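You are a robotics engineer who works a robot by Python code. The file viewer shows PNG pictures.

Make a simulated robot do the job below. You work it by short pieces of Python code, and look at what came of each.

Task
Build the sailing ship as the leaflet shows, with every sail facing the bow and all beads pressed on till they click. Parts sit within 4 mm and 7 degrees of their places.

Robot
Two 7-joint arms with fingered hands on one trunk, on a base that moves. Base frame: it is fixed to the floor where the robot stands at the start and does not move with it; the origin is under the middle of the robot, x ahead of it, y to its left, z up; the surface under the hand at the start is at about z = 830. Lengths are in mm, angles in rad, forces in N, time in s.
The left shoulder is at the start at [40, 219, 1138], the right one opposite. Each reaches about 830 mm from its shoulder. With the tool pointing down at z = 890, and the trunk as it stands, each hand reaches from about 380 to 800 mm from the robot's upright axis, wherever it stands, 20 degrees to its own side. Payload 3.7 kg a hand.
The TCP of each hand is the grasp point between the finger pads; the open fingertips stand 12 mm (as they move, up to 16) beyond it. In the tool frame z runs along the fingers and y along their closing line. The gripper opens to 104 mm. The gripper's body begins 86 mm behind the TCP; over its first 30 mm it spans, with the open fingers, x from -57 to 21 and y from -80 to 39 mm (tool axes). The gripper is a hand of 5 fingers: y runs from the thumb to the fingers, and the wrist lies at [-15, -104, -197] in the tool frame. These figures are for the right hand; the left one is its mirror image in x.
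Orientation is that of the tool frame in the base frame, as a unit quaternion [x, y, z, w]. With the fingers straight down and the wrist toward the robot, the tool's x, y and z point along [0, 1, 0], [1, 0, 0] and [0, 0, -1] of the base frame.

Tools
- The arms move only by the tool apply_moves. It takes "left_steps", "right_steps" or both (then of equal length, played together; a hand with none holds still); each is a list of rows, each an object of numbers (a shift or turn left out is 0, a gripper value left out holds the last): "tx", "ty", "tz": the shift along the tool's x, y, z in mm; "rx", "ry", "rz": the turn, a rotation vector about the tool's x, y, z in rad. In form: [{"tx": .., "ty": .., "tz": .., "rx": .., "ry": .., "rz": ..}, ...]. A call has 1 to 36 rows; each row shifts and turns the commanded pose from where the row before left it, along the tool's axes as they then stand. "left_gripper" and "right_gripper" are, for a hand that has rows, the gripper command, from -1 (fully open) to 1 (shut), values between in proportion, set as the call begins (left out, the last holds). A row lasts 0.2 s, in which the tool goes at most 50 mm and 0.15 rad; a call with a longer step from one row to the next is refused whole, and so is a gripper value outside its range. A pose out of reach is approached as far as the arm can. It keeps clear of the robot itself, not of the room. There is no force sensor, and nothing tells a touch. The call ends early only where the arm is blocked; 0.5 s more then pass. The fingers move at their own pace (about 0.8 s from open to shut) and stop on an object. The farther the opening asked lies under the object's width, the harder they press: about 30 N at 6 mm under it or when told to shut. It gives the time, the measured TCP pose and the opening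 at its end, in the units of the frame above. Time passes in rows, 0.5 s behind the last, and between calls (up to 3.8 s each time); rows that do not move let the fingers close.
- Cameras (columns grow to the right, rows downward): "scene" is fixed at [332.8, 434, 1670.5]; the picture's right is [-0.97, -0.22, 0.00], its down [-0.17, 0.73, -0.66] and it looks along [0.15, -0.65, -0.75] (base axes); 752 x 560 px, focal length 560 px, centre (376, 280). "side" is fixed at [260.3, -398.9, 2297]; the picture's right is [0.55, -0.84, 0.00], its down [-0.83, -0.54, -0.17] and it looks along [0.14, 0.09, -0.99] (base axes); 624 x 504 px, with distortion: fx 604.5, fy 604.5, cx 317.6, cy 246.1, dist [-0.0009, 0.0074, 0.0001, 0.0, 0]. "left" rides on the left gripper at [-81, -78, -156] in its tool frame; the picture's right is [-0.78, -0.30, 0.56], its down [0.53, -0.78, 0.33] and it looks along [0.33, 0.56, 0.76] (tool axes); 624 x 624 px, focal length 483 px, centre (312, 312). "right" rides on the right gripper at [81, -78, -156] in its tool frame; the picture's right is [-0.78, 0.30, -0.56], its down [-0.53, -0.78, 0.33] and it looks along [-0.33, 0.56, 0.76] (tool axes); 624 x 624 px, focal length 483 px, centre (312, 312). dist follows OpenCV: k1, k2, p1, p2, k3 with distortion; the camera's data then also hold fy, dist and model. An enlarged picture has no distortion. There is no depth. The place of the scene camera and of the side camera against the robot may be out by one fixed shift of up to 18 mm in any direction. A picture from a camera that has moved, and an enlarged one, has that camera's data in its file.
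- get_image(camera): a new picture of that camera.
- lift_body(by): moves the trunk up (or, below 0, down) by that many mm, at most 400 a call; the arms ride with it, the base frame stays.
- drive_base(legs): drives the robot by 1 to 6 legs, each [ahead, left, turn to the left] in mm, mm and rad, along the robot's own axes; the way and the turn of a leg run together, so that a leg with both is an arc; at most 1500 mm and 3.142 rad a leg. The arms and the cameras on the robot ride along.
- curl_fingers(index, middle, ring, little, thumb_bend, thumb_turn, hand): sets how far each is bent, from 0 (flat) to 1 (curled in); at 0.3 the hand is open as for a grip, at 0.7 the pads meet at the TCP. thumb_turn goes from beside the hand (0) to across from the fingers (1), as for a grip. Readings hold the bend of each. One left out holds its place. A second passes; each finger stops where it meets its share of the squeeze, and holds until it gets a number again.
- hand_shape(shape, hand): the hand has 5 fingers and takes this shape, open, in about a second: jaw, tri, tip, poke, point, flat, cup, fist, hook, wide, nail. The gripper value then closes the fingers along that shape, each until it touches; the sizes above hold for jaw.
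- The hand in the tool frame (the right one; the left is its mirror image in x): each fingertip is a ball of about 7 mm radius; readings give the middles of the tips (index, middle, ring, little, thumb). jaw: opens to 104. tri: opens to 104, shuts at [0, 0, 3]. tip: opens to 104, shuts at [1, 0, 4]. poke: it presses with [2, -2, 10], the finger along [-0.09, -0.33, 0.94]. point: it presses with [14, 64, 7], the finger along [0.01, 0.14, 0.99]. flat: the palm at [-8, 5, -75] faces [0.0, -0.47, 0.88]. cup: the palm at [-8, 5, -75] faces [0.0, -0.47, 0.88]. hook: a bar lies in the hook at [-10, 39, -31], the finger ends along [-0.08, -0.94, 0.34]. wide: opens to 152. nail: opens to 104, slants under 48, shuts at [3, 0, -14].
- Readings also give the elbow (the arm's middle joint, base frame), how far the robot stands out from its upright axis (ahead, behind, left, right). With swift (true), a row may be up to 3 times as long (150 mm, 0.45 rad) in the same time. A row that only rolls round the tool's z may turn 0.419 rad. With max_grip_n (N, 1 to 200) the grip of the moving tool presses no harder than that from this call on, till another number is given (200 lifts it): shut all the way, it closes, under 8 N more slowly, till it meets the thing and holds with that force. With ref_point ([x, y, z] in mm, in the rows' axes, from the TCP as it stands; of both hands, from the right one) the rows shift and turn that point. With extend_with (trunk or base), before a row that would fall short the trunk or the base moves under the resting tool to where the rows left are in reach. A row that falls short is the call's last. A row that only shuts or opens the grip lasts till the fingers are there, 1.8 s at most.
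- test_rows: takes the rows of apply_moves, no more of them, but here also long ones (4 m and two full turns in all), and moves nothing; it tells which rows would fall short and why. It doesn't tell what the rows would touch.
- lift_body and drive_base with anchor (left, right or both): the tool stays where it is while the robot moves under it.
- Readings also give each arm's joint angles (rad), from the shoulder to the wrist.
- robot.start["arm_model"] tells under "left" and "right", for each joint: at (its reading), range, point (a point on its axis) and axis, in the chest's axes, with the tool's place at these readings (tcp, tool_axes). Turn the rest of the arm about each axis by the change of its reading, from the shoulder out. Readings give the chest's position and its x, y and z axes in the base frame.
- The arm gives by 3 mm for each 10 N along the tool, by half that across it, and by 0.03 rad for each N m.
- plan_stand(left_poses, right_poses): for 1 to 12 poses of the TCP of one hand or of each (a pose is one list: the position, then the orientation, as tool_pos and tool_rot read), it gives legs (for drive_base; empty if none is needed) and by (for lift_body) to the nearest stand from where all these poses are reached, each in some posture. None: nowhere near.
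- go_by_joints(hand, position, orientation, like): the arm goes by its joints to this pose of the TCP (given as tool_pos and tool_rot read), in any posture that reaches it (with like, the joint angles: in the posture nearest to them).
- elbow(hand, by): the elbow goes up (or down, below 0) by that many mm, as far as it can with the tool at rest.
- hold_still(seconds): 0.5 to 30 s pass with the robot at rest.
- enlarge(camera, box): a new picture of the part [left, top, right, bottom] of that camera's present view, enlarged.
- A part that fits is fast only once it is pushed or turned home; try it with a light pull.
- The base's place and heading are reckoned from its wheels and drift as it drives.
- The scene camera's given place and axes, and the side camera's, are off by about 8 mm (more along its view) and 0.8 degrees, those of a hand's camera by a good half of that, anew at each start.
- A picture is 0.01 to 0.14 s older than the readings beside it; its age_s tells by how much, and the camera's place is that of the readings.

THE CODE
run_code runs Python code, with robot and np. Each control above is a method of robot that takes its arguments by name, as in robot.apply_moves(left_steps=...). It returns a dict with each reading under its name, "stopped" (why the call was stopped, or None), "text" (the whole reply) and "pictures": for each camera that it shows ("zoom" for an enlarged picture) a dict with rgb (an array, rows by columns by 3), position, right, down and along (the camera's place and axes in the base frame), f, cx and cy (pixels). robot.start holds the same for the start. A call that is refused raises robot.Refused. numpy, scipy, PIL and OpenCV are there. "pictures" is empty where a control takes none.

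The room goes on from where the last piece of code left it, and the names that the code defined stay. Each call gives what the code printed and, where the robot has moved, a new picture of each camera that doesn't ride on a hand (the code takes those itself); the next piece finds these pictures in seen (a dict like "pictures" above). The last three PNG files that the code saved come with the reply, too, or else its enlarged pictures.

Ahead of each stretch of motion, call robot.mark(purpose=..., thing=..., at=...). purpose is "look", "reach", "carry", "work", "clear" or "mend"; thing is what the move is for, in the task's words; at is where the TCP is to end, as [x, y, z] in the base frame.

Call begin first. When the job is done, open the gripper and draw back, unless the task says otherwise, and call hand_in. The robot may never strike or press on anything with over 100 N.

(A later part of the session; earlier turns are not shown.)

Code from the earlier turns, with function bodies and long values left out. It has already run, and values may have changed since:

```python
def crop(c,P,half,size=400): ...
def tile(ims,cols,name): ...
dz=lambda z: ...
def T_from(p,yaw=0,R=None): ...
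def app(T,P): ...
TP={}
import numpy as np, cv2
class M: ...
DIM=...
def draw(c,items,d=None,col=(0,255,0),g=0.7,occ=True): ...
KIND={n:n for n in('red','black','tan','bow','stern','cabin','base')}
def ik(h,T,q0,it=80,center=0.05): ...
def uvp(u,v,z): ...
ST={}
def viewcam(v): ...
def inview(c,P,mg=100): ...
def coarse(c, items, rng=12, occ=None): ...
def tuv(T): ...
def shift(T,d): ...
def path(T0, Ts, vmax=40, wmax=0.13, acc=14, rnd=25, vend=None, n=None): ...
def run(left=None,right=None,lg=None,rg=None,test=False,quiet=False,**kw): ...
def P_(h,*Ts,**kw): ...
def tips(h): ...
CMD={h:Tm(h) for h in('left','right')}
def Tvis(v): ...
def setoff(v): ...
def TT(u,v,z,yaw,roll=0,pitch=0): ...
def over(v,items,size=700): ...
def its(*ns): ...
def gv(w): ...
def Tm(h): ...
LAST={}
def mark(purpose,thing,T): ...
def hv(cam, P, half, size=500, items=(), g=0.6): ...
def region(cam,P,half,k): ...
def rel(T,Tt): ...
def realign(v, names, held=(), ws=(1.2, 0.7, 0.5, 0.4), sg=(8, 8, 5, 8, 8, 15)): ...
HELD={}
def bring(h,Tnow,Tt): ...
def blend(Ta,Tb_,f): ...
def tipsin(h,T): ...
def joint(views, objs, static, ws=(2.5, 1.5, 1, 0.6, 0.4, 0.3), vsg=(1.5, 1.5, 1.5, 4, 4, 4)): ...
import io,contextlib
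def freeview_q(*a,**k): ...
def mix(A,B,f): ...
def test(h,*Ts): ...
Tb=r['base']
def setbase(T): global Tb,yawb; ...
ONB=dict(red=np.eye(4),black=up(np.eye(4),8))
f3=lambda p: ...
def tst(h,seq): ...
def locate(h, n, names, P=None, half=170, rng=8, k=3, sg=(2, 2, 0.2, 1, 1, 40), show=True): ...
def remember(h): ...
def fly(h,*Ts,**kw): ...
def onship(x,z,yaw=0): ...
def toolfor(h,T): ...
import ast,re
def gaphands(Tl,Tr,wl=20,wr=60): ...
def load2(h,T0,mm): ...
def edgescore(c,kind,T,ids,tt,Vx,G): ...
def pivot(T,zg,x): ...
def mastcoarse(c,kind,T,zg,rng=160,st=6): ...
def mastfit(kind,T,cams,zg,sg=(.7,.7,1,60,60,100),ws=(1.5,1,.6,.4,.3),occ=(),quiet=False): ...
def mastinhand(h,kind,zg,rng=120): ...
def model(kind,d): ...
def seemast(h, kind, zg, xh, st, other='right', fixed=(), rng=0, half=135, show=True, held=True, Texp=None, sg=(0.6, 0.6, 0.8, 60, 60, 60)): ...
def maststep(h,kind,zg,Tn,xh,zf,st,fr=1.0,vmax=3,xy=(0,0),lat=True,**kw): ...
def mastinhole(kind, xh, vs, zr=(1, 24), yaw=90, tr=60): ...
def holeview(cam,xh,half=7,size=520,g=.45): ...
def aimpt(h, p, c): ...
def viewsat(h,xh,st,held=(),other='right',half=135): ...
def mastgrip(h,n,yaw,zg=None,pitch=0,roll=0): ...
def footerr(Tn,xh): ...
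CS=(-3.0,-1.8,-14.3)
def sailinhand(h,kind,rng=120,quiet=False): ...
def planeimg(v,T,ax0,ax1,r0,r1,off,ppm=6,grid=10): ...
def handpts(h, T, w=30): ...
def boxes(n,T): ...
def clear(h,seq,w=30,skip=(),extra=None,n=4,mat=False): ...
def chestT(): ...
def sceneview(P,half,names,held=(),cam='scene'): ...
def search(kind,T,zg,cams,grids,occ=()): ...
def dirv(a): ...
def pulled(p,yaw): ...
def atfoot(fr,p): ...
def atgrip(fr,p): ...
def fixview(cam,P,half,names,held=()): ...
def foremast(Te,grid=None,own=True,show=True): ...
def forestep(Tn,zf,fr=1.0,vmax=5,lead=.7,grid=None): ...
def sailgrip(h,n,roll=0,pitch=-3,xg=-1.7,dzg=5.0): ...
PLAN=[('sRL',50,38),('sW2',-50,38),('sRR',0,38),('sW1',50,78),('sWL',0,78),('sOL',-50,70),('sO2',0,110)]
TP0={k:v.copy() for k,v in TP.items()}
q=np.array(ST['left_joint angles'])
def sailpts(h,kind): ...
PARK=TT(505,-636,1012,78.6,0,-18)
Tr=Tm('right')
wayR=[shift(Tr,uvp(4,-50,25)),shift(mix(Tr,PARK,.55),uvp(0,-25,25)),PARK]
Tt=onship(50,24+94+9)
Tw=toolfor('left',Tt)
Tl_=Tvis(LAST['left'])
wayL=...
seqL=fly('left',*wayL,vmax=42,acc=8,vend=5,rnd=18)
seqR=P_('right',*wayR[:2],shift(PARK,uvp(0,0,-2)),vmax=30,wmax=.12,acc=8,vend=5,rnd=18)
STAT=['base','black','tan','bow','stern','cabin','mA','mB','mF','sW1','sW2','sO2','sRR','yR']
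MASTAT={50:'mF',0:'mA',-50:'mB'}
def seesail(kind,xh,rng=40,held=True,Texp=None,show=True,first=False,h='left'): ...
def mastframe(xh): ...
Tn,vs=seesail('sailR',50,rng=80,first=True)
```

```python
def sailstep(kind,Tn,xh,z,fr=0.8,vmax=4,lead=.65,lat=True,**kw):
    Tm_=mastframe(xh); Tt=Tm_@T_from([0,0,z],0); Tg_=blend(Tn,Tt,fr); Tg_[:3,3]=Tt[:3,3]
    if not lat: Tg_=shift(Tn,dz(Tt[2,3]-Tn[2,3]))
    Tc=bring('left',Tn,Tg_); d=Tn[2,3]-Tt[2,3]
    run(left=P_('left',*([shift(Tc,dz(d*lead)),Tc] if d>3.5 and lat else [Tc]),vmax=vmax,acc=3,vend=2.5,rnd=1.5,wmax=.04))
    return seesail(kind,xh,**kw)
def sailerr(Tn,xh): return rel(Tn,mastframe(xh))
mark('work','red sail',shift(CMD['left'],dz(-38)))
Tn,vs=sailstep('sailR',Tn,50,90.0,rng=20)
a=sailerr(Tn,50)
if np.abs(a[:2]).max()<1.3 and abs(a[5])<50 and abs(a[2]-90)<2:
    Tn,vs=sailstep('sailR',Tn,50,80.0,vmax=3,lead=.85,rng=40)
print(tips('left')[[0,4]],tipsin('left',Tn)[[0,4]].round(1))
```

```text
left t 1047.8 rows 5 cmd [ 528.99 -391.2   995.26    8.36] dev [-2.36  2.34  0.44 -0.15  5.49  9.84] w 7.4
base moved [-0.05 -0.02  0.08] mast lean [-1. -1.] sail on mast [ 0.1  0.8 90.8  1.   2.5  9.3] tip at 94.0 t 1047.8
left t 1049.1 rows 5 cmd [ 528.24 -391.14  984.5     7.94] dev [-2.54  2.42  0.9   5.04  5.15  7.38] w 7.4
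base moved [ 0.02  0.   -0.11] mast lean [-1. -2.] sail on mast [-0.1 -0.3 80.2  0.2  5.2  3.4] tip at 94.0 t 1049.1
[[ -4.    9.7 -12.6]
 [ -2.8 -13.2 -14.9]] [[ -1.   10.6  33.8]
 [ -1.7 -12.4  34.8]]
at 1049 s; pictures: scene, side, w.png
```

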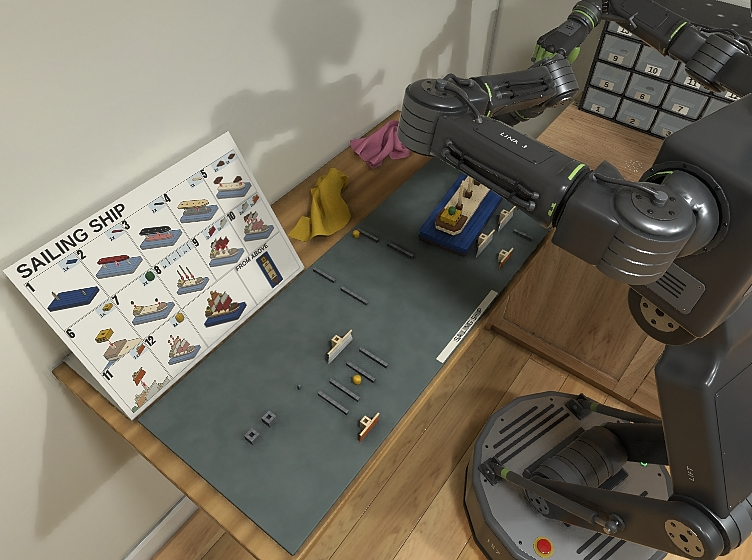

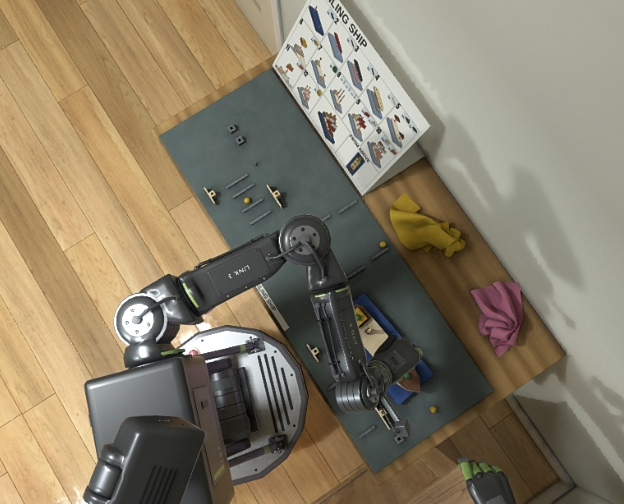

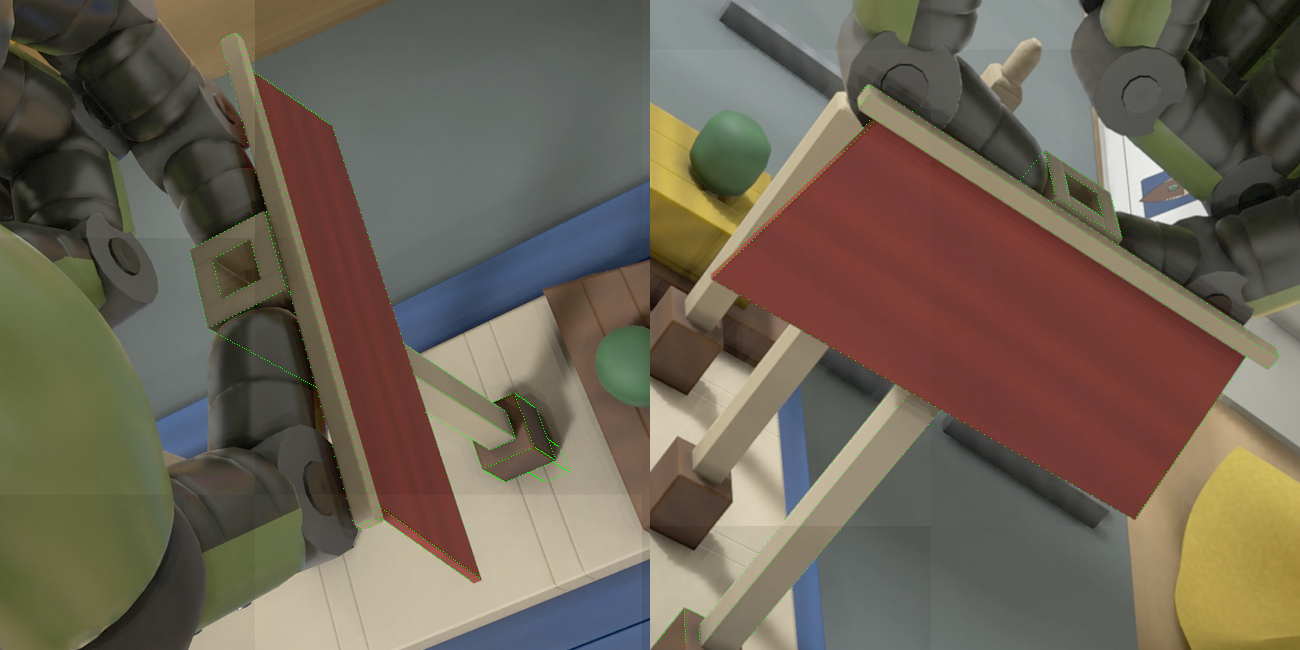

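```python
def maxdown(h,skip,margin=3,lim=100,w=8):
    T=Tvis(LAST[h]); O=[b for k,T_ in TP.items() if k not in skip for b in boxes(k,T_)]
    for d in range(0,int(lim)+1):
        P,R=handpts(h,shift(T,dz(-d)),w)
        if min((np.linalg.norm(np.maximum(np.maximum(lo-app(np.linalg.inv(To),P),app(np.linalg.inv(To),P)-hi),0),axis=1)-R).min() for To,lo,hi in O)<margin: return d-1
    return lim
d=maxdown('left',('mF',),3,66); print(d)
run(left=P_('left',shift(CMD['left'],dz(-d)),vmax=5,acc=3,vend=3)); print(tips('left')[[0,4]])
mark('clear','red sail',shift(CMD['left'],dz(30)))
run(left=[CMD['left']],lg=gv(28),max_grip_n=20); HELD.pop('left'); print(tips('left')[[0,4]])
Tn,vs=seesail('sailR',50,held=False,Texp=mastframe(50)@T_from([0,0,14],0))
```

```text
17
left t 1050.4 rows 5 cmd [ 528.24 -391.14  967.5     7.94] dev [-1.84  2.07  0.8   5.04  5.15  7.38] w 7.4
[[ -4.    9.7 -12.6]
 [ -2.8 -13.2 -14.9]]
left t 1051.7 rows 1 cmd [ 528.24 -391.14  967.5     7.94] dev [-1.94  2.8   0.8   5.04  5.15  7.38] w 29.7
[[ -1.7  22.2 -13.2]
 [ -2.7 -23.2 -14.6]]
base moved [-0.02  0.03  0.07] mast lean [-1. -1.] sail on mast [ 0.2 -0.3 13.8 -0.3 -0.1  8.5] tip at 94.0 t 1051.7
at 1052 s; pictures: scene, side, w.png
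```

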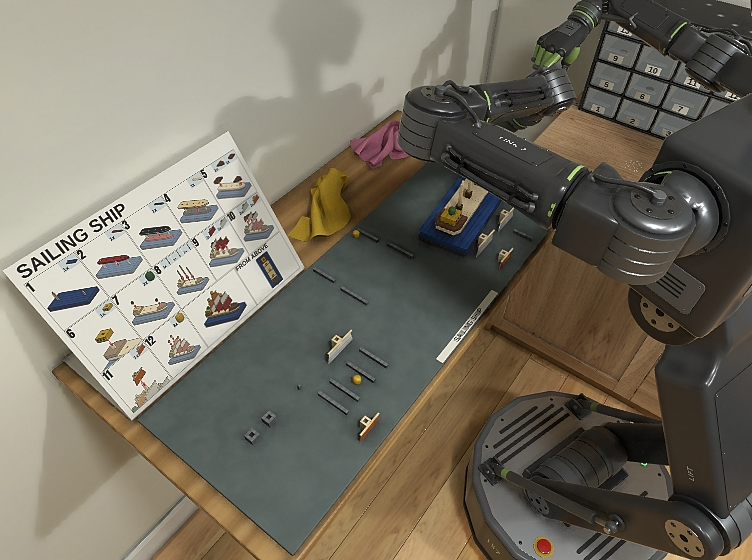

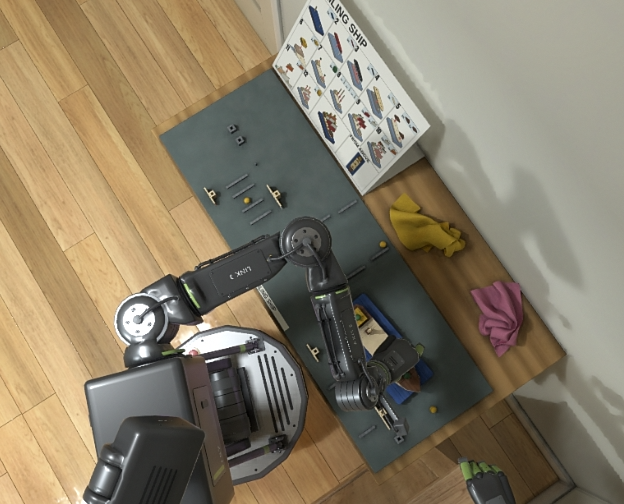

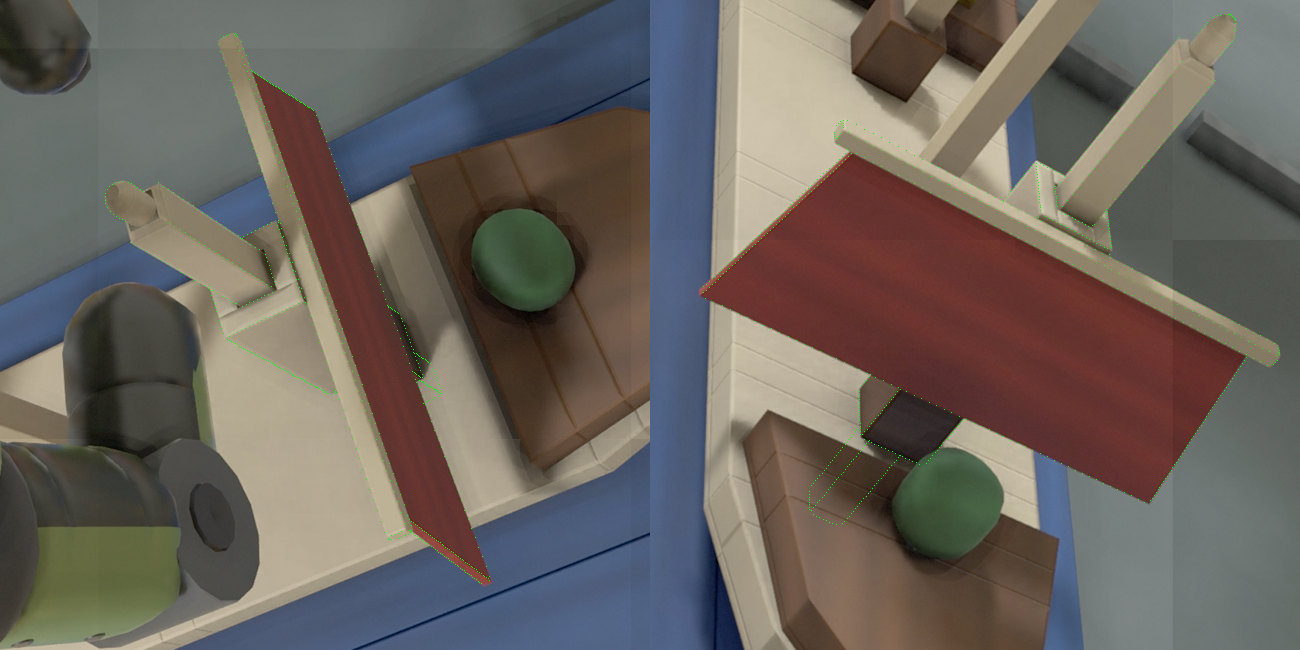

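```python
def mounted(n,Tn):
    ONB[n]=np.linalg.inv(Tb)@Tn; setbase(Tb)
    if n not in STAT: STAT.append(n)
mounted('sRL',Tn)
TgS=sailgrip('left','sW2',9,-3,xg=-1.5); T0_=Tvis(LAST['left'])
way=[shift(T0_,dz(42)),TT(478,-385,1015,-38,2,-3),shift(TgS,uvp(-8,0,135)),shift(TgS,uvp(-5,0,70)),shift(TgS,uvp(-0.5,0,26))]
kw=dict(vmax=36,wmax=.14,acc=9,vend=5,rnd=14); clear('left',path(T0_,way,**kw)[1:],w=28,n=5); seq=fly('left',*way,**kw); tst('left',seq)
```

```text
clear [((10.3, 20, 16), 'sRL'), ((13.5, 20, 8), 'sW2'), ((18.9, 0, 16), 'mA'), ((19.4, 0, 8), 'mF'), ((23.1, 20, 2), 'sRR')]
22 every row is in reach
left
at 1052 s; pictures: scene, side
```

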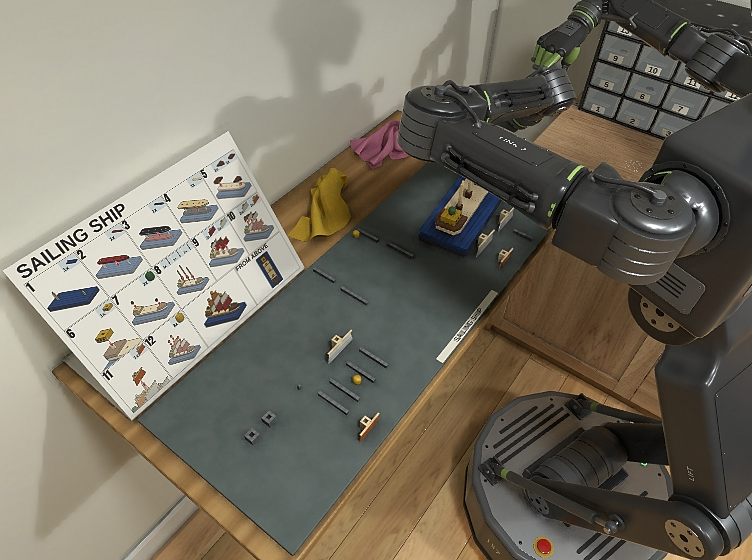

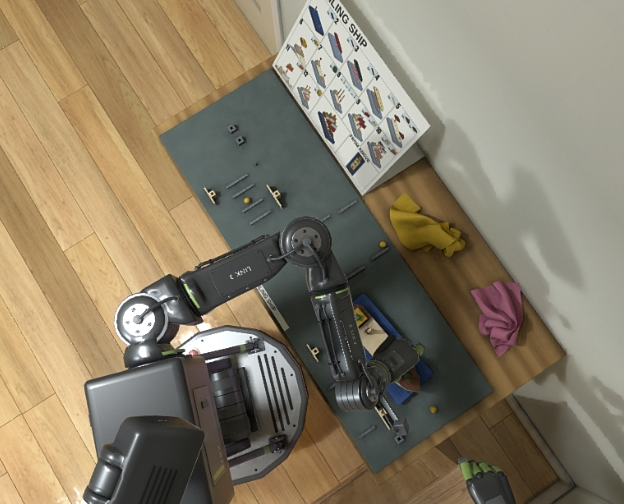

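```python
mark('reach','white sail',TgS)
run(left=seq); print(tips('left')[[0,4]],ST['left_joint angles'])
def lookat(n,names,rng=6,show=False):
    return locate('left',n,names,P=app(TP[n],[0,0,20.]),half=190,rng=rng,sg=(1,1,.1,1,1,30),show=show)
NS=['sW2','sRR','base','tan','bow','sRL','kmF']
x=lookat('sW2',NS); remember('left')
def saildown(n,xg=-1.6,dzg=5.0):
    H=DIM['h'+KIND[n][4]]; Tg=aimpt('left',app(TP[n],[xg,0,H-dzg]),CS); d=Tg[:3,3]-CMD['left'][:3,3]; print('move',f3(d))
    clear('left',[shift(Tvis(LAST['left']),d+dz(z)) for z in(0,10,20)],w=28,skip=(n,),n=3)
    run(left=P_('left',shift(Tg,dz(18)),Tg,vmax=8,acc=5,vend=3,rnd=3))
saildown('sW2',-1.8)
x=lookat('sW2',NS,3); print('sleeve in tool',app(np.linalg.inv(Tvis(x)),app(TP['sW2'],[-1.8,0,27.])).round(2))
tile([hv('left',app(TP['sW2'],[0,0,26.]),42,650,its('sW2')),hv('right',app(TP['sW2'],[-10,0,36.]),60,650,its('sW2'))],2,'w.png')
```

```text
left t 1056.5 rows 22 cmd [ 447.88 -366.96  875.9   -91.17] dev [-3.12  0.63  0.7   2.21  7.33  6.05] w 29.6
[[ -1.7  22.2 -13.2]
 [ -2.7 -23.2 -14.6]] [1.513, 0.609, -1.974, 2.018, 0.843, -0.586, 0.487]
  left vn [-0.8   0.7  -0.96 -1.69  5.21 -3.7 ] n 499 mad 0.038
sW2 shift [ 0.    0.03 -0.   -0.56]
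tool [ 447.34 -364.39  877.6   -90.66] tips in sW2 [[-2.5, 23.1, 54.1], [-1.6, -22.3, 53.2]]
move [  0.6  -1.  -26.9]
clear [((8.5, 0, 16), 'tan'), ((9.0, 0, 4), 'sRR'), ((9.7, 1, 16), 'sRL')]
left t 1058.0 rows 6 cmd [ 448.47 -367.92  848.99  -91.17] dev [-2.94  1.59  1.71  2.04  7.35  7.99] w 29.6
  left vn [-2.11  0.84 -0.73 -0.83  3.04 -2.6 ] n 428 mad 0.04
sW2 shift [-0.01  0.06  0.    0.77]
tool [ 447.44 -365.09  851.25  -90.64] tips in sW2 [[-2.6, 23.7, 27.8], [-1.7, -21.7, 26.9]]
sleeve in tool [ -2.59  -1.53 -13.67]
at 1058 s; pictures: scene, side, w.png
```

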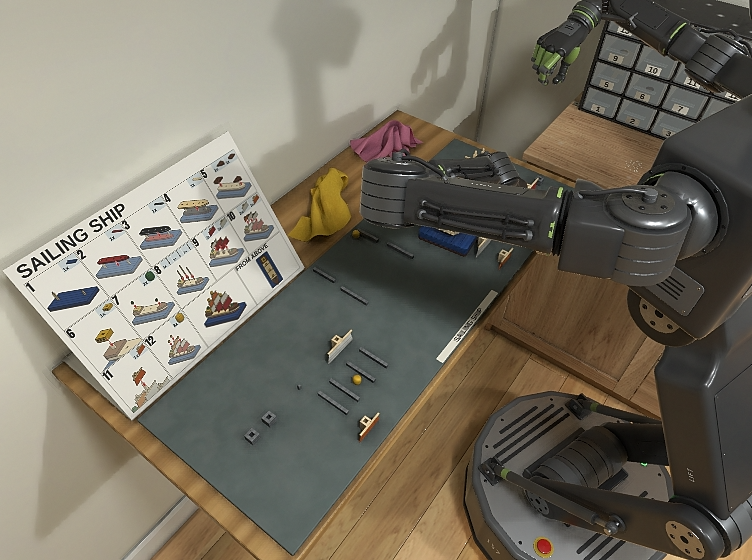

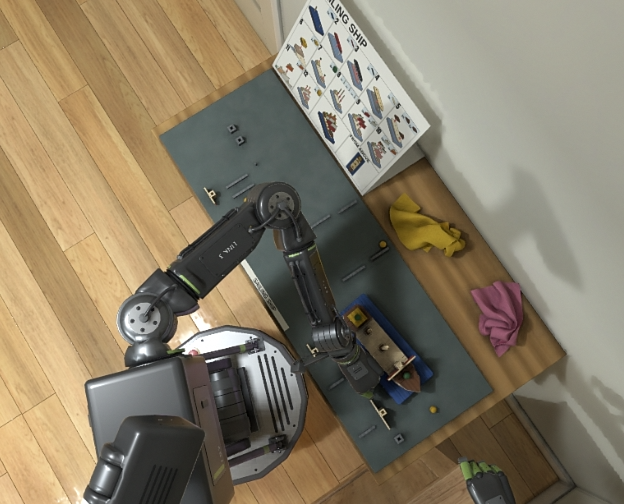

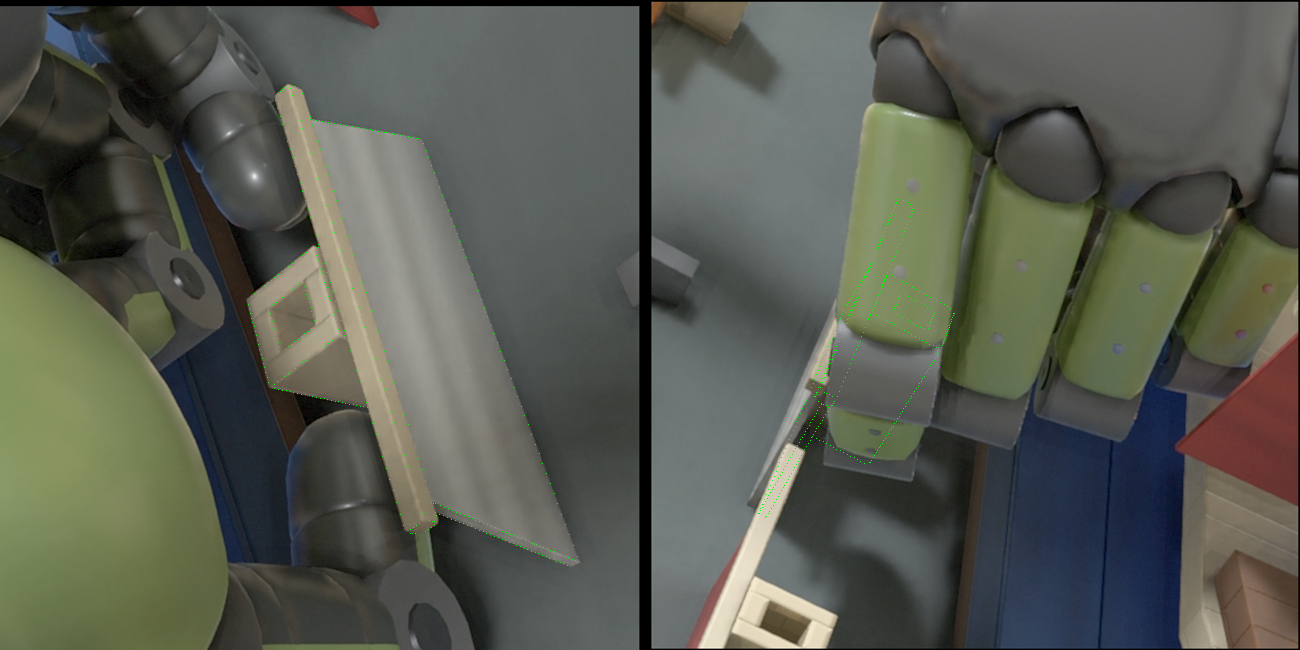

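```python
def sailpick(n,xh,thing):
    kind=KIND[n]
    run(left=[CMD['left']]*2,lg=gv(6),max_grip_n=3); print(tips('left')[[0,4]])
    Tq=TP.pop(n); HELD['left']=np.linalg.inv(Tvis(LAST['left']))@Tq
    if n in STAT: STAT.remove(n)
    mark('carry',thing,toolfor('left',onship(xh,100)))
    run(left=[shift(CMD['left'],dz(z)) for z in(3,8,15,21,25)]); print(tips('left')[[0,4]])
    y,Ts=sailinhand('left',kind); tile([over(y,[(kind,Ts)],700)],1,'w.png'); return Ts
Ts=sailpick('sW2',-50,'white sail')
```

```text
left t 1060.4 rows 2 cmd [ 448.47 -367.92  848.99  -91.17] dev [-2.94  1.59  2.01  2.04  7.35  7.99] w 9.0
[[ -4.9   9.4 -14. ]
 [ -3.  -14.1 -14.8]]
left t 1061.7 rows 5 cmd [ 448.47 -367.92  873.99  -91.17] dev [-3.41  1.16  1.51  2.21  7.33  6.05] w 8.8
[[ -4.1  11.4 -12.8]
 [ -3.  -14.1 -14.8]]
mast d [  0.55   0.44   0.53 -16.55   1.54  11.97] sd [0.19 0.17 0.26 2.41 2.39 1.67] n [154] mad [0.038]
axis [-26.6 -33.5 999.1] yaw 177.9 tips in sail [[-1.3, 11.5, 26.4], [-1.5, -14.1, 26.4]]
at 1062 s; pictures: scene, side, w.png
```

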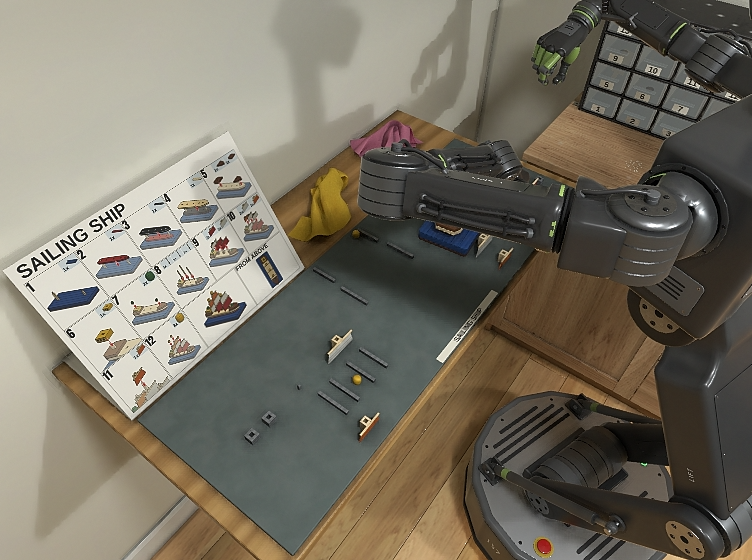

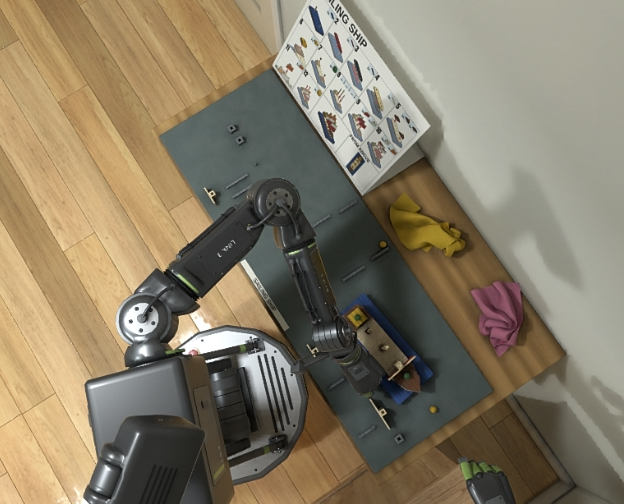

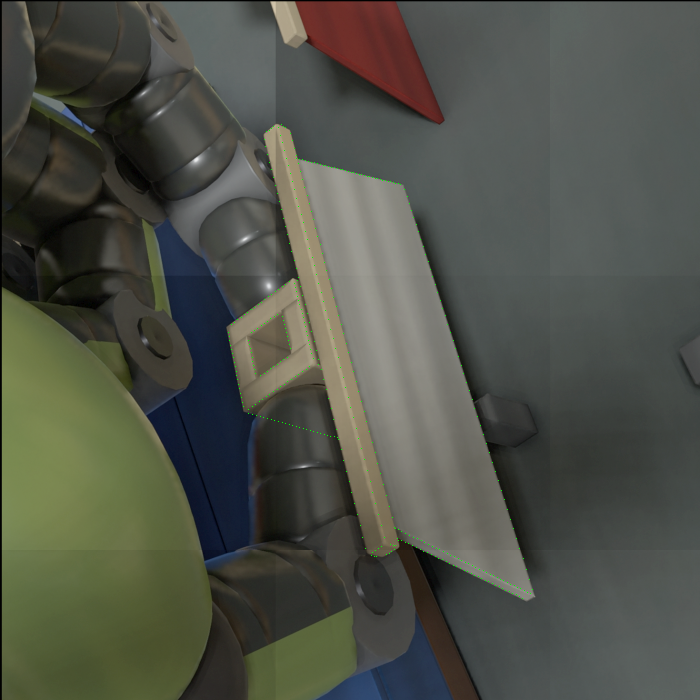

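```python
def gosail(way,kind,xh,minclear=6,**kw):
    k=dict(vmax=36,wmax=.125,acc=8,vend=4,rnd=14); k.update(kw); T0_=Tvis(LAST['left']); sq=path(T0_,way,**k); ex=sailpts('left',kind)
    f=io.StringIO()
    with contextlib.redirect_stdout(f): clear('left',sq[:-2],w=8,extra=ex,n=5); seq=fly('left',*way,**k); tst('left',seq)
    t=f.getvalue(); print(t); ok='every row is in reach' in t and float(re.search(r'\(\((-?[\d.]+),',t).group(1))>=minclear and len(seq)<=36
    if ok: run(left=seq); print(tips('left')[[0,4]],ST['left_joint angles'])
    return ok
Tw=toolfor('left',mastframe(-50)@T_from([0,0,78+9],0)); T0_=Tvis(LAST['left']); print(tuv(Tw))
way=[shift(T0_,uvp(-3,2,75)),shift(mix(T0_,Tw,.45),uvp(-25,8,85)),shift(mix(T0_,Tw,.9),uvp(-22,14,38)),shift(Tw,uvp(-2,3,20)),Tw]
mark('carry','white sail',shift(Tw,dz(-45)))
if gosail(way,'sailW',-50): Tn,vs=seesail('sailW',-50,rng=60); remember('left')
```

```text
[ 515.67 -285.78  986.      8.03]
clear [((10.2, 0, 16), 'sRL'), ((13.8, 0, 16), 'tan'), ((15.2, 0, 9), 'base'), ((15.4, 0, 4), 'sRR'), ((17.4, 20, 28), 'mB')]
23 every row is in reach
left 

left t 1066.6 rows 23 cmd [ 517.23 -286.96  984.84    7.75] dev [-3.26  1.2  -0.14  1.01  5.75  3.43] w 8.8
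[[ -4.1  11.4 -12.8]
 [ -3.  -14.1 -14.8]] [1.758, 0.419, -1.88, 2.054, 1.04, -1.759, 2.066]
base moved [-0.05 -0.01  0.17] mast lean [-0. -1.] sail on mast [ 0.4 -0.4 87.2 -2.7  1.1 -0.1] tip at 78.0 t 1066.6
at 1067 s; pictures: scene, side, w.png
```

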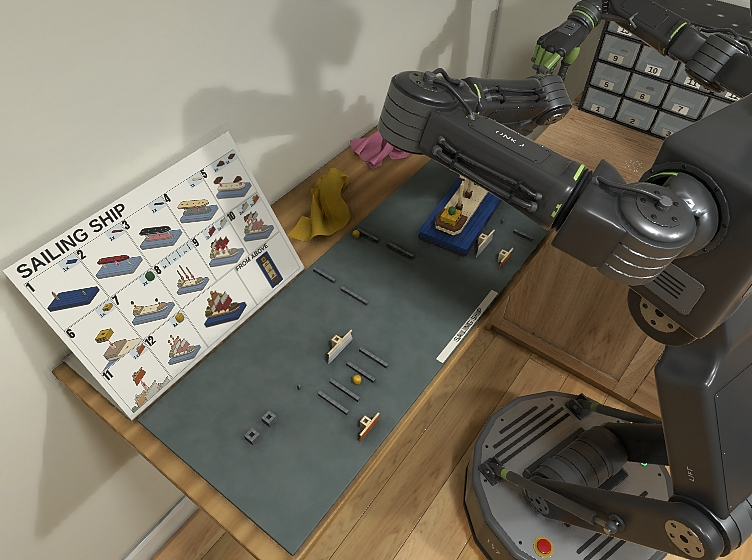

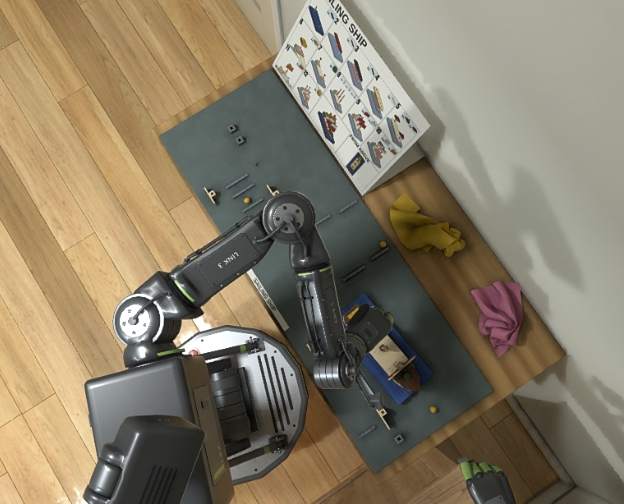

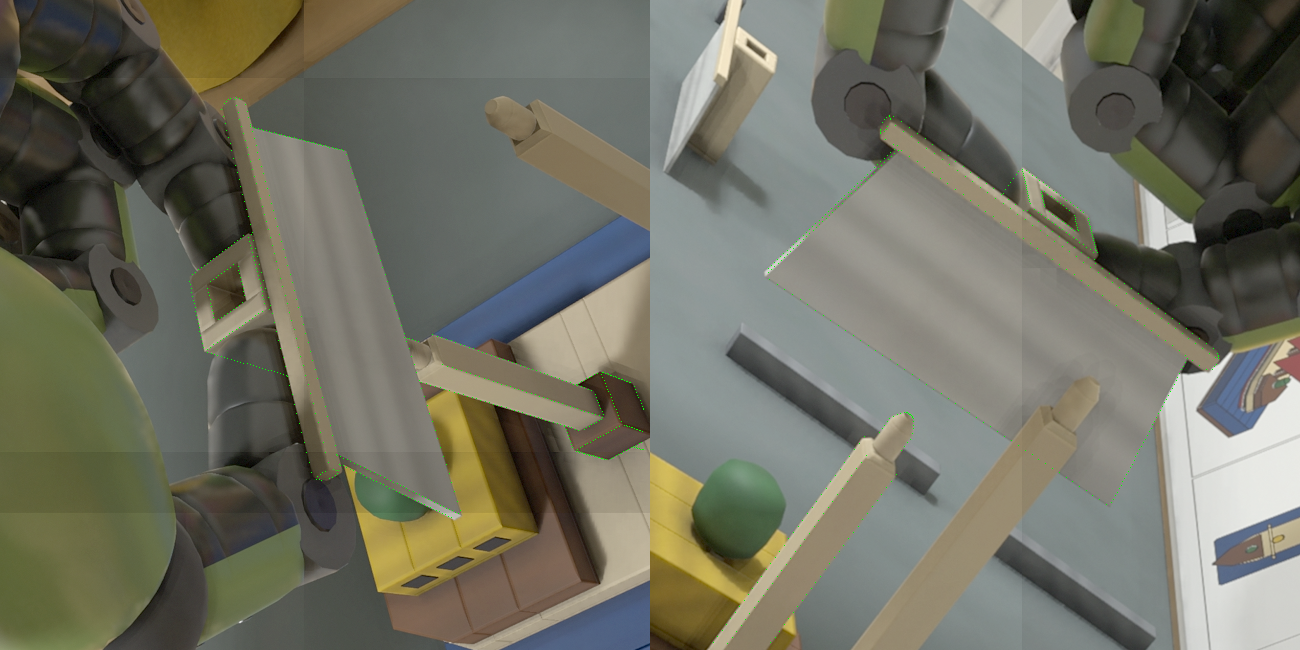

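```python
def sailfinish(n,kind,Tn,xh,zend,prot,thing):
    H=DIM['h'+kind[4]]; tip=DIM['ml'+KIND[MASTAT[xh]][4]]+6.1; a=sailerr(Tn,xh); zb=tipsin('left',Tn)[[0,4],2].mean()
    d=min(a[2]-zend-1.0,a[2]-(tip-prot-zb)); d=maxdown('left',(MASTAT[xh],),3,d) if d>1 else 0; print('down',round(d,1),'then slides',round(a[2]-d-zend,1))
    if d>1: run(left=P_('left',shift(CMD['left'],dz(-d)),vmax=6,acc=3,vend=3)); print(tips('left')[[0,4]])
    mark('clear',thing,shift(CMD['left'],dz(30)))
    run(left=[CMD['left']],lg=gv(28),max_grip_n=20); HELD.pop('left'); print(tips('left')[[0,4]])
    Tn,vs=seesail(kind,xh,held=False,Texp=mastframe(xh)@T_from([0,0,zend],0)); return Tn,vs
mark('work','white sail',shift(CMD['left'],dz(-50)))
Tn,vs=sailstep('sailW',Tn,-50,65.0,vmax=3.5,lead=.8,rng=40)
a=sailerr(Tn,-50); print(tipsin('left',Tn)[[0,4]].round(1))
if np.abs(a[:2]).max()<0.9 and abs(a[2]-65)<2 and np.abs(a[3:5]).max()<50: Tn,vs=sailfinish('sW2','sailW',Tn,-50,13.8,16,'white sail')
```

```text
left t 1068.5 rows 8 cmd [ 517.6  -286.5   962.62    7.76] dev [-3.03  0.89  0.98  0.93 10.88  0.74] w 8.8
base moved [ 0.02  0.01 -0.11] mast lean [-1. -1.] sail on mast [ 0.1 -0.4 65.3 -1.6  1.  -1.2] tip at 78.0 t 1068.5
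[[ -1.6  11.8  25.9]
 [ -1.9 -13.8  25.9]]
down 29.3 then slides 22.3
left t 1070.2 rows 7 cmd [ 517.6  -286.5   933.37    7.76] dev [-2.75  0.25 -0.47  1.62  7.96  3.38] w 8.8
[[ -4.1  11.4 -12.8]
 [ -3.  -14.1 -14.8]]
left t 1071.3 rows 1 cmd [ 517.6  -286.5   933.37    7.76] dev [-2.85  0.21 -0.47  1.7   8.17  0.58] w 29.7
[[ -1.8  21.9 -14.6]
 [ -2.3 -22.5 -15. ]]
base moved [ 0.02  0.01 -0.05] mast lean [-1. -0.] sail on mast [ 0.4 -0.2 13.8  0.7 -0.7  1.8] tip at 78.0 t 1071.3
at 1071 s; pictures: scene, side, w.png
```

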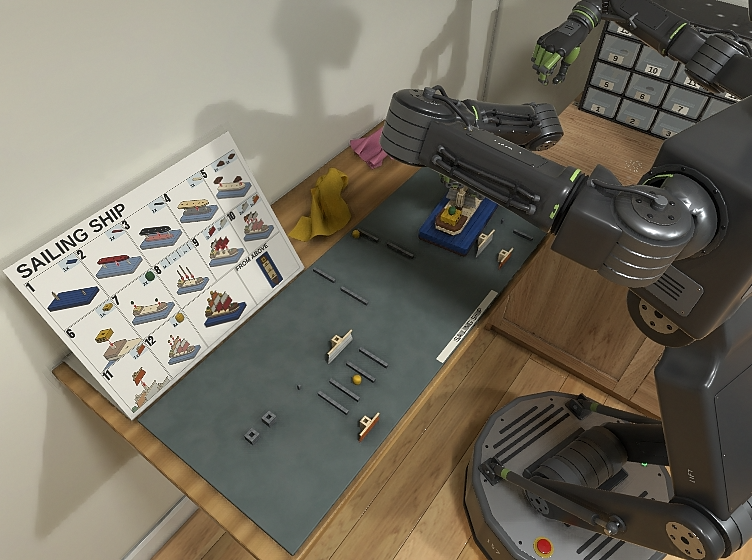

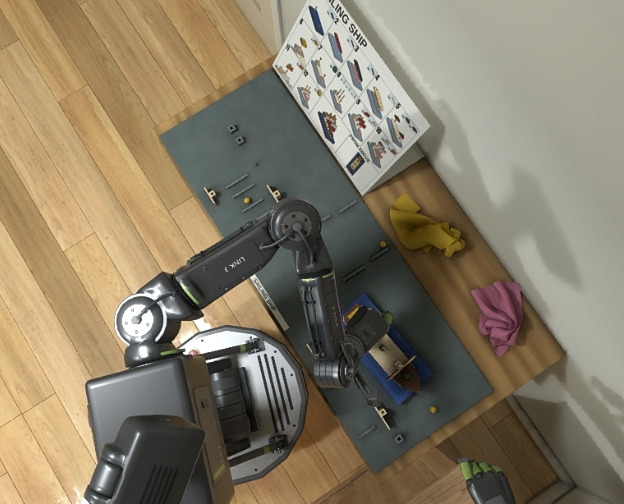

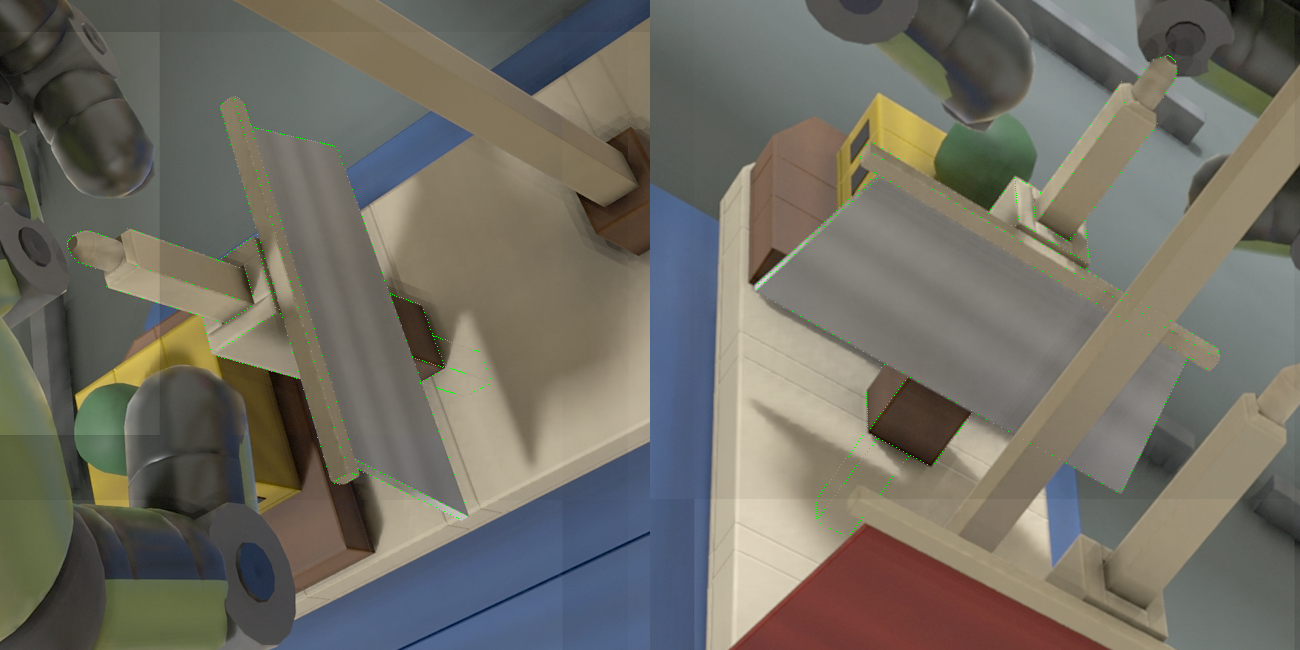

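```python
mounted('sW2',Tn)
def goempty(way,w=28,minclear=6,skip=(),lg=None,**kw):
    k=dict(vmax=38,wmax=.14,acc=9,vend=5,rnd=14); k.update(kw); T0_=Tvis(LAST['left']); sq=path(T0_,way,**k); f=io.StringIO()
    with contextlib.redirect_stdout(f): clear('left',sq[3:],w=w,n=5,skip=skip); seq=fly('left',*way,**k); tst('left',seq); print('gap',min(gaphands(a,Tm('right'),w,28) for a in sq))
    t=f.getvalue(); print(t); ok='every row is in reach' in t and float(re.search(r'\(\((-?[\d.]+),',t).group(1))>=minclear and len(seq)<=36
    if ok: run(left=seq,lg=lg); print(tips('left')[[0,4]],ST['left_joint angles'])
    return ok
TgS=sailgrip('left','sRR',1,-3,xg=-1.7); T0_=Tvis(LAST['left'])
way=[shift(T0_,dz(42)),shift(T0_,uvp(-22,-5,80)),TT(462,-385,1022,-45,3,-3),shift(TgS,uvp(-10,4,130)),shift(TgS,uvp(-5,0,70)),shift(TgS,uvp(-0.5,0,26))]
mark('reach','red sail',TgS)
if goempty(way):
    NS=['sRR','base','tan','bow','kmF','yR']
    x=lookat('sRR',NS); remember('left'); saildown('sRR',-1.8,5.3)
    x=lookat('sRR',NS,3); print('sleeve in tool',app(np.linalg.inv(Tvis(x)),app(TP['sRR'],[-1.8,0,34.7])).round(2))
    tile([hv('left',app(TP['sRR'],[0,0,30.]),48,650,its('sRR'))],1,'w.png')
```

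```text
clear [((13.3, 19, 8), 'sRR'), ((27.6, 3, 0), 'mA'), ((30.7, 19, 12), 'sRL'), ((36.3, 19, 24), 'mF'), ((39.0, 19, 19), 'bow')]
23 every row is in reach
left 
gap 106.5

left t 1077.0 rows 23 cmd [ 445.37 -466.61  883.48  -90.69] dev [-1.86  0.83  1.42  0.34  3.73 10.67] w 29.7
[[ -1.8  21.9 -14.6]
 [ -2.3 -22.5 -15. ]] [1.518, 0.304, -1.939, 1.679, 1.227, -0.518, 0.33]
  left vn [-1.39 -0.61  0.53 -4.62  2.22 -1.14] n 416 mad 0.038
sRR shift [ 0.01 -0.03 -0.   -1.02]
tool [ 445.94 -464.57  884.48  -89.98] tips in sRR [[-3.6, 22.9, 62.8], [-2.8, -21.5, 61.1]]
move [ -0.4  -0.7 -26.7]
clear [((16.1, 0, 23), 'sRL'), ((19.9, 0, 25), 'mA'), ((20.0, 0, 19), 'bow')]
left t 1078.5 rows 5 cmd [ 444.93 -467.34  856.83  -90.69] dev [-1.43  1.11  1.37  0.34  3.73 10.67] w 29.7
  left vn [-1.38  0.85  0.46 -3.    3.92 -1.89] n 391 mad 0.046
sRR shift [ 0.01 -0.02 -0.01 -0.36]
tool [ 445.29 -465.78  857.94  -90.04] tips in sRR [[-3.0, 24.1, 36.3], [-2.2, -20.2, 34.5]]
sleeve in tool [ -2.83  -2.28 -14.21]
at 1078 s; pictures: scene, side, w.png
```

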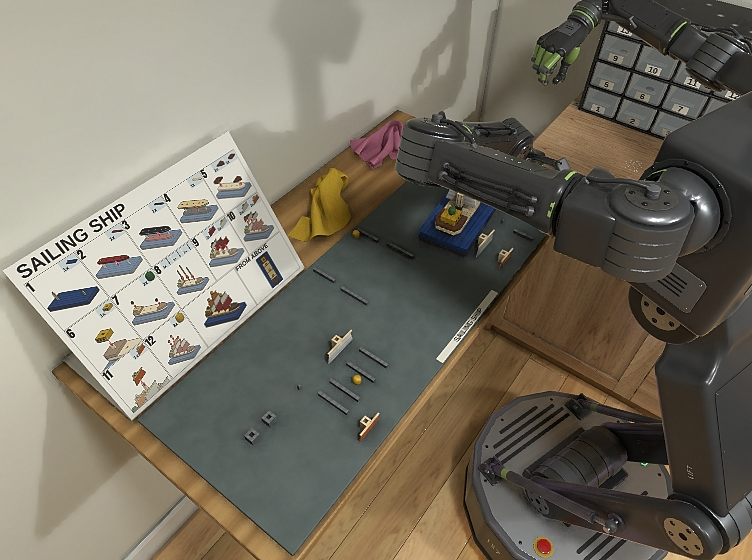

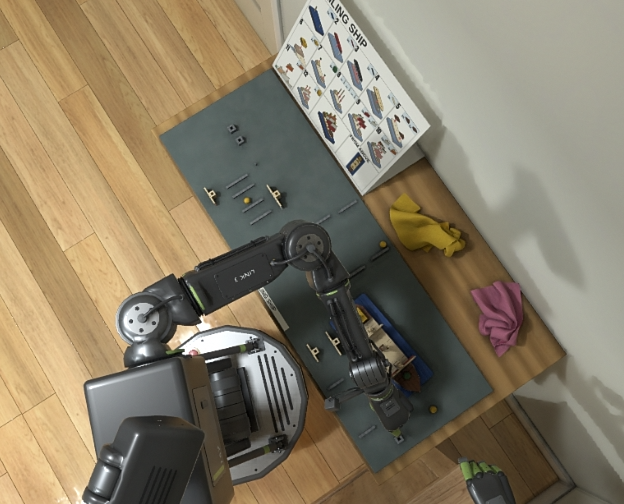

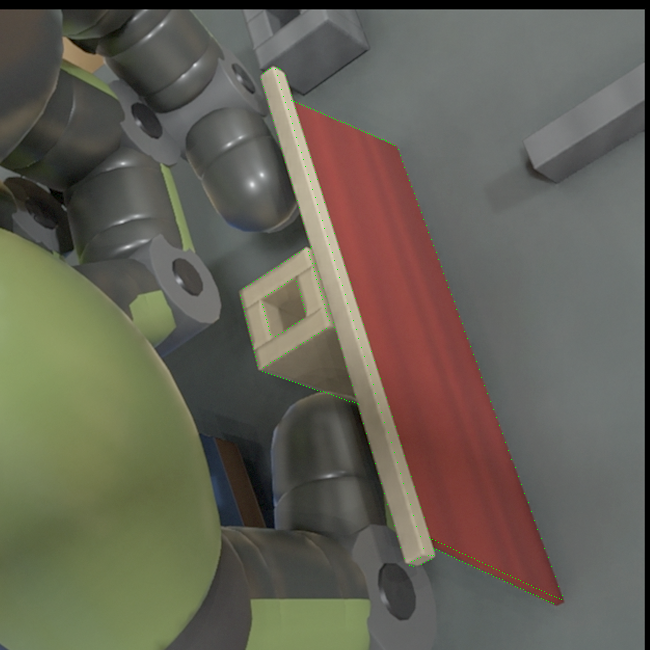

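```python
Ts=sailpick('sRR',0,'red sail')
Tw=toolfor('left',mastframe(0)@T_from([0,0,117+9],0)); T0_=Tvis(LAST['left']); print(tuv(Tw))
way=[shift(T0_,uvp(-3,0,75)),shift(mix(T0_,Tw,.4),uvp(-22,-25,78)),shift(mix(T0_,Tw,.85),uvp(-10,-18,42)),shift(Tw,uvp(-1,-2,20)),Tw]
ok=abs(Ts[2,2])>0.99 and gosail(way,'sailR',0)
if ok: Tn,vs=seesail('sailR',0,rng=60); remember('left')
```

```text
left t 1080.5 rows 2 cmd [ 444.93 -467.34  856.83  -90.69] dev [-2.46  1.21  1.87  0.34  3.73 10.67] w 10.2
[[ -3.2  11.2 -13.8]
 [ -1.2 -14.6 -14.9]]
left t 1081.9 rows 5 cmd [ 444.93 -467.34  881.83  -90.69] dev [-2.62  1.58  0.47  0.34  3.73 10.67] w 10.2
[[ -3.2  11.2 -13.8]
 [ -1.6 -14.6 -16.1]]
mast d [ -0.54   1.43   0.49 -61.37 -35.88  24.14] sd [0.12 0.1  0.23 1.97 1.3  1.22] n [358] mad [0.027]
axis [  9.1 -20.2 999.8] yaw 178.7 tips in sail [[-1.2, 11.0, 34.6], [-2.2, -14.9, 35.2]]
[ 521.5  -337.44 1031.72    7.92]
clear [((17.4, 20, 28), 'mA'), ((19.2, 0, 23), 'sRL'), ((20.0, 0, 49), 'kmF'), ((23.5, 0, 19), 'bow'), ((26.4, 0, 24), 'mF')]
23 every row is in reach
left 

left t 1086.7 rows 23 cmd [ 522.59 -338.34 1031.44    7.66] dev [-2.9   2.07 -0.04  4.13 10.08  4.81] w 10.1
[[ -3.2  11.2 -13.8]
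 [ -1.6 -14.6 -16.1]] [1.784, 0.351, -1.752, 1.946, 1.093, -1.754, 2.023]
base moved [-0.   -0.15 -1.13] mast lean [-1. -1.] sail on mast [ -0.6   0.1 126.4  -2.7   5.8   0.4] tip at 117.0 t 1086.7
at 1087 s; pictures: scene, side, w.png
```

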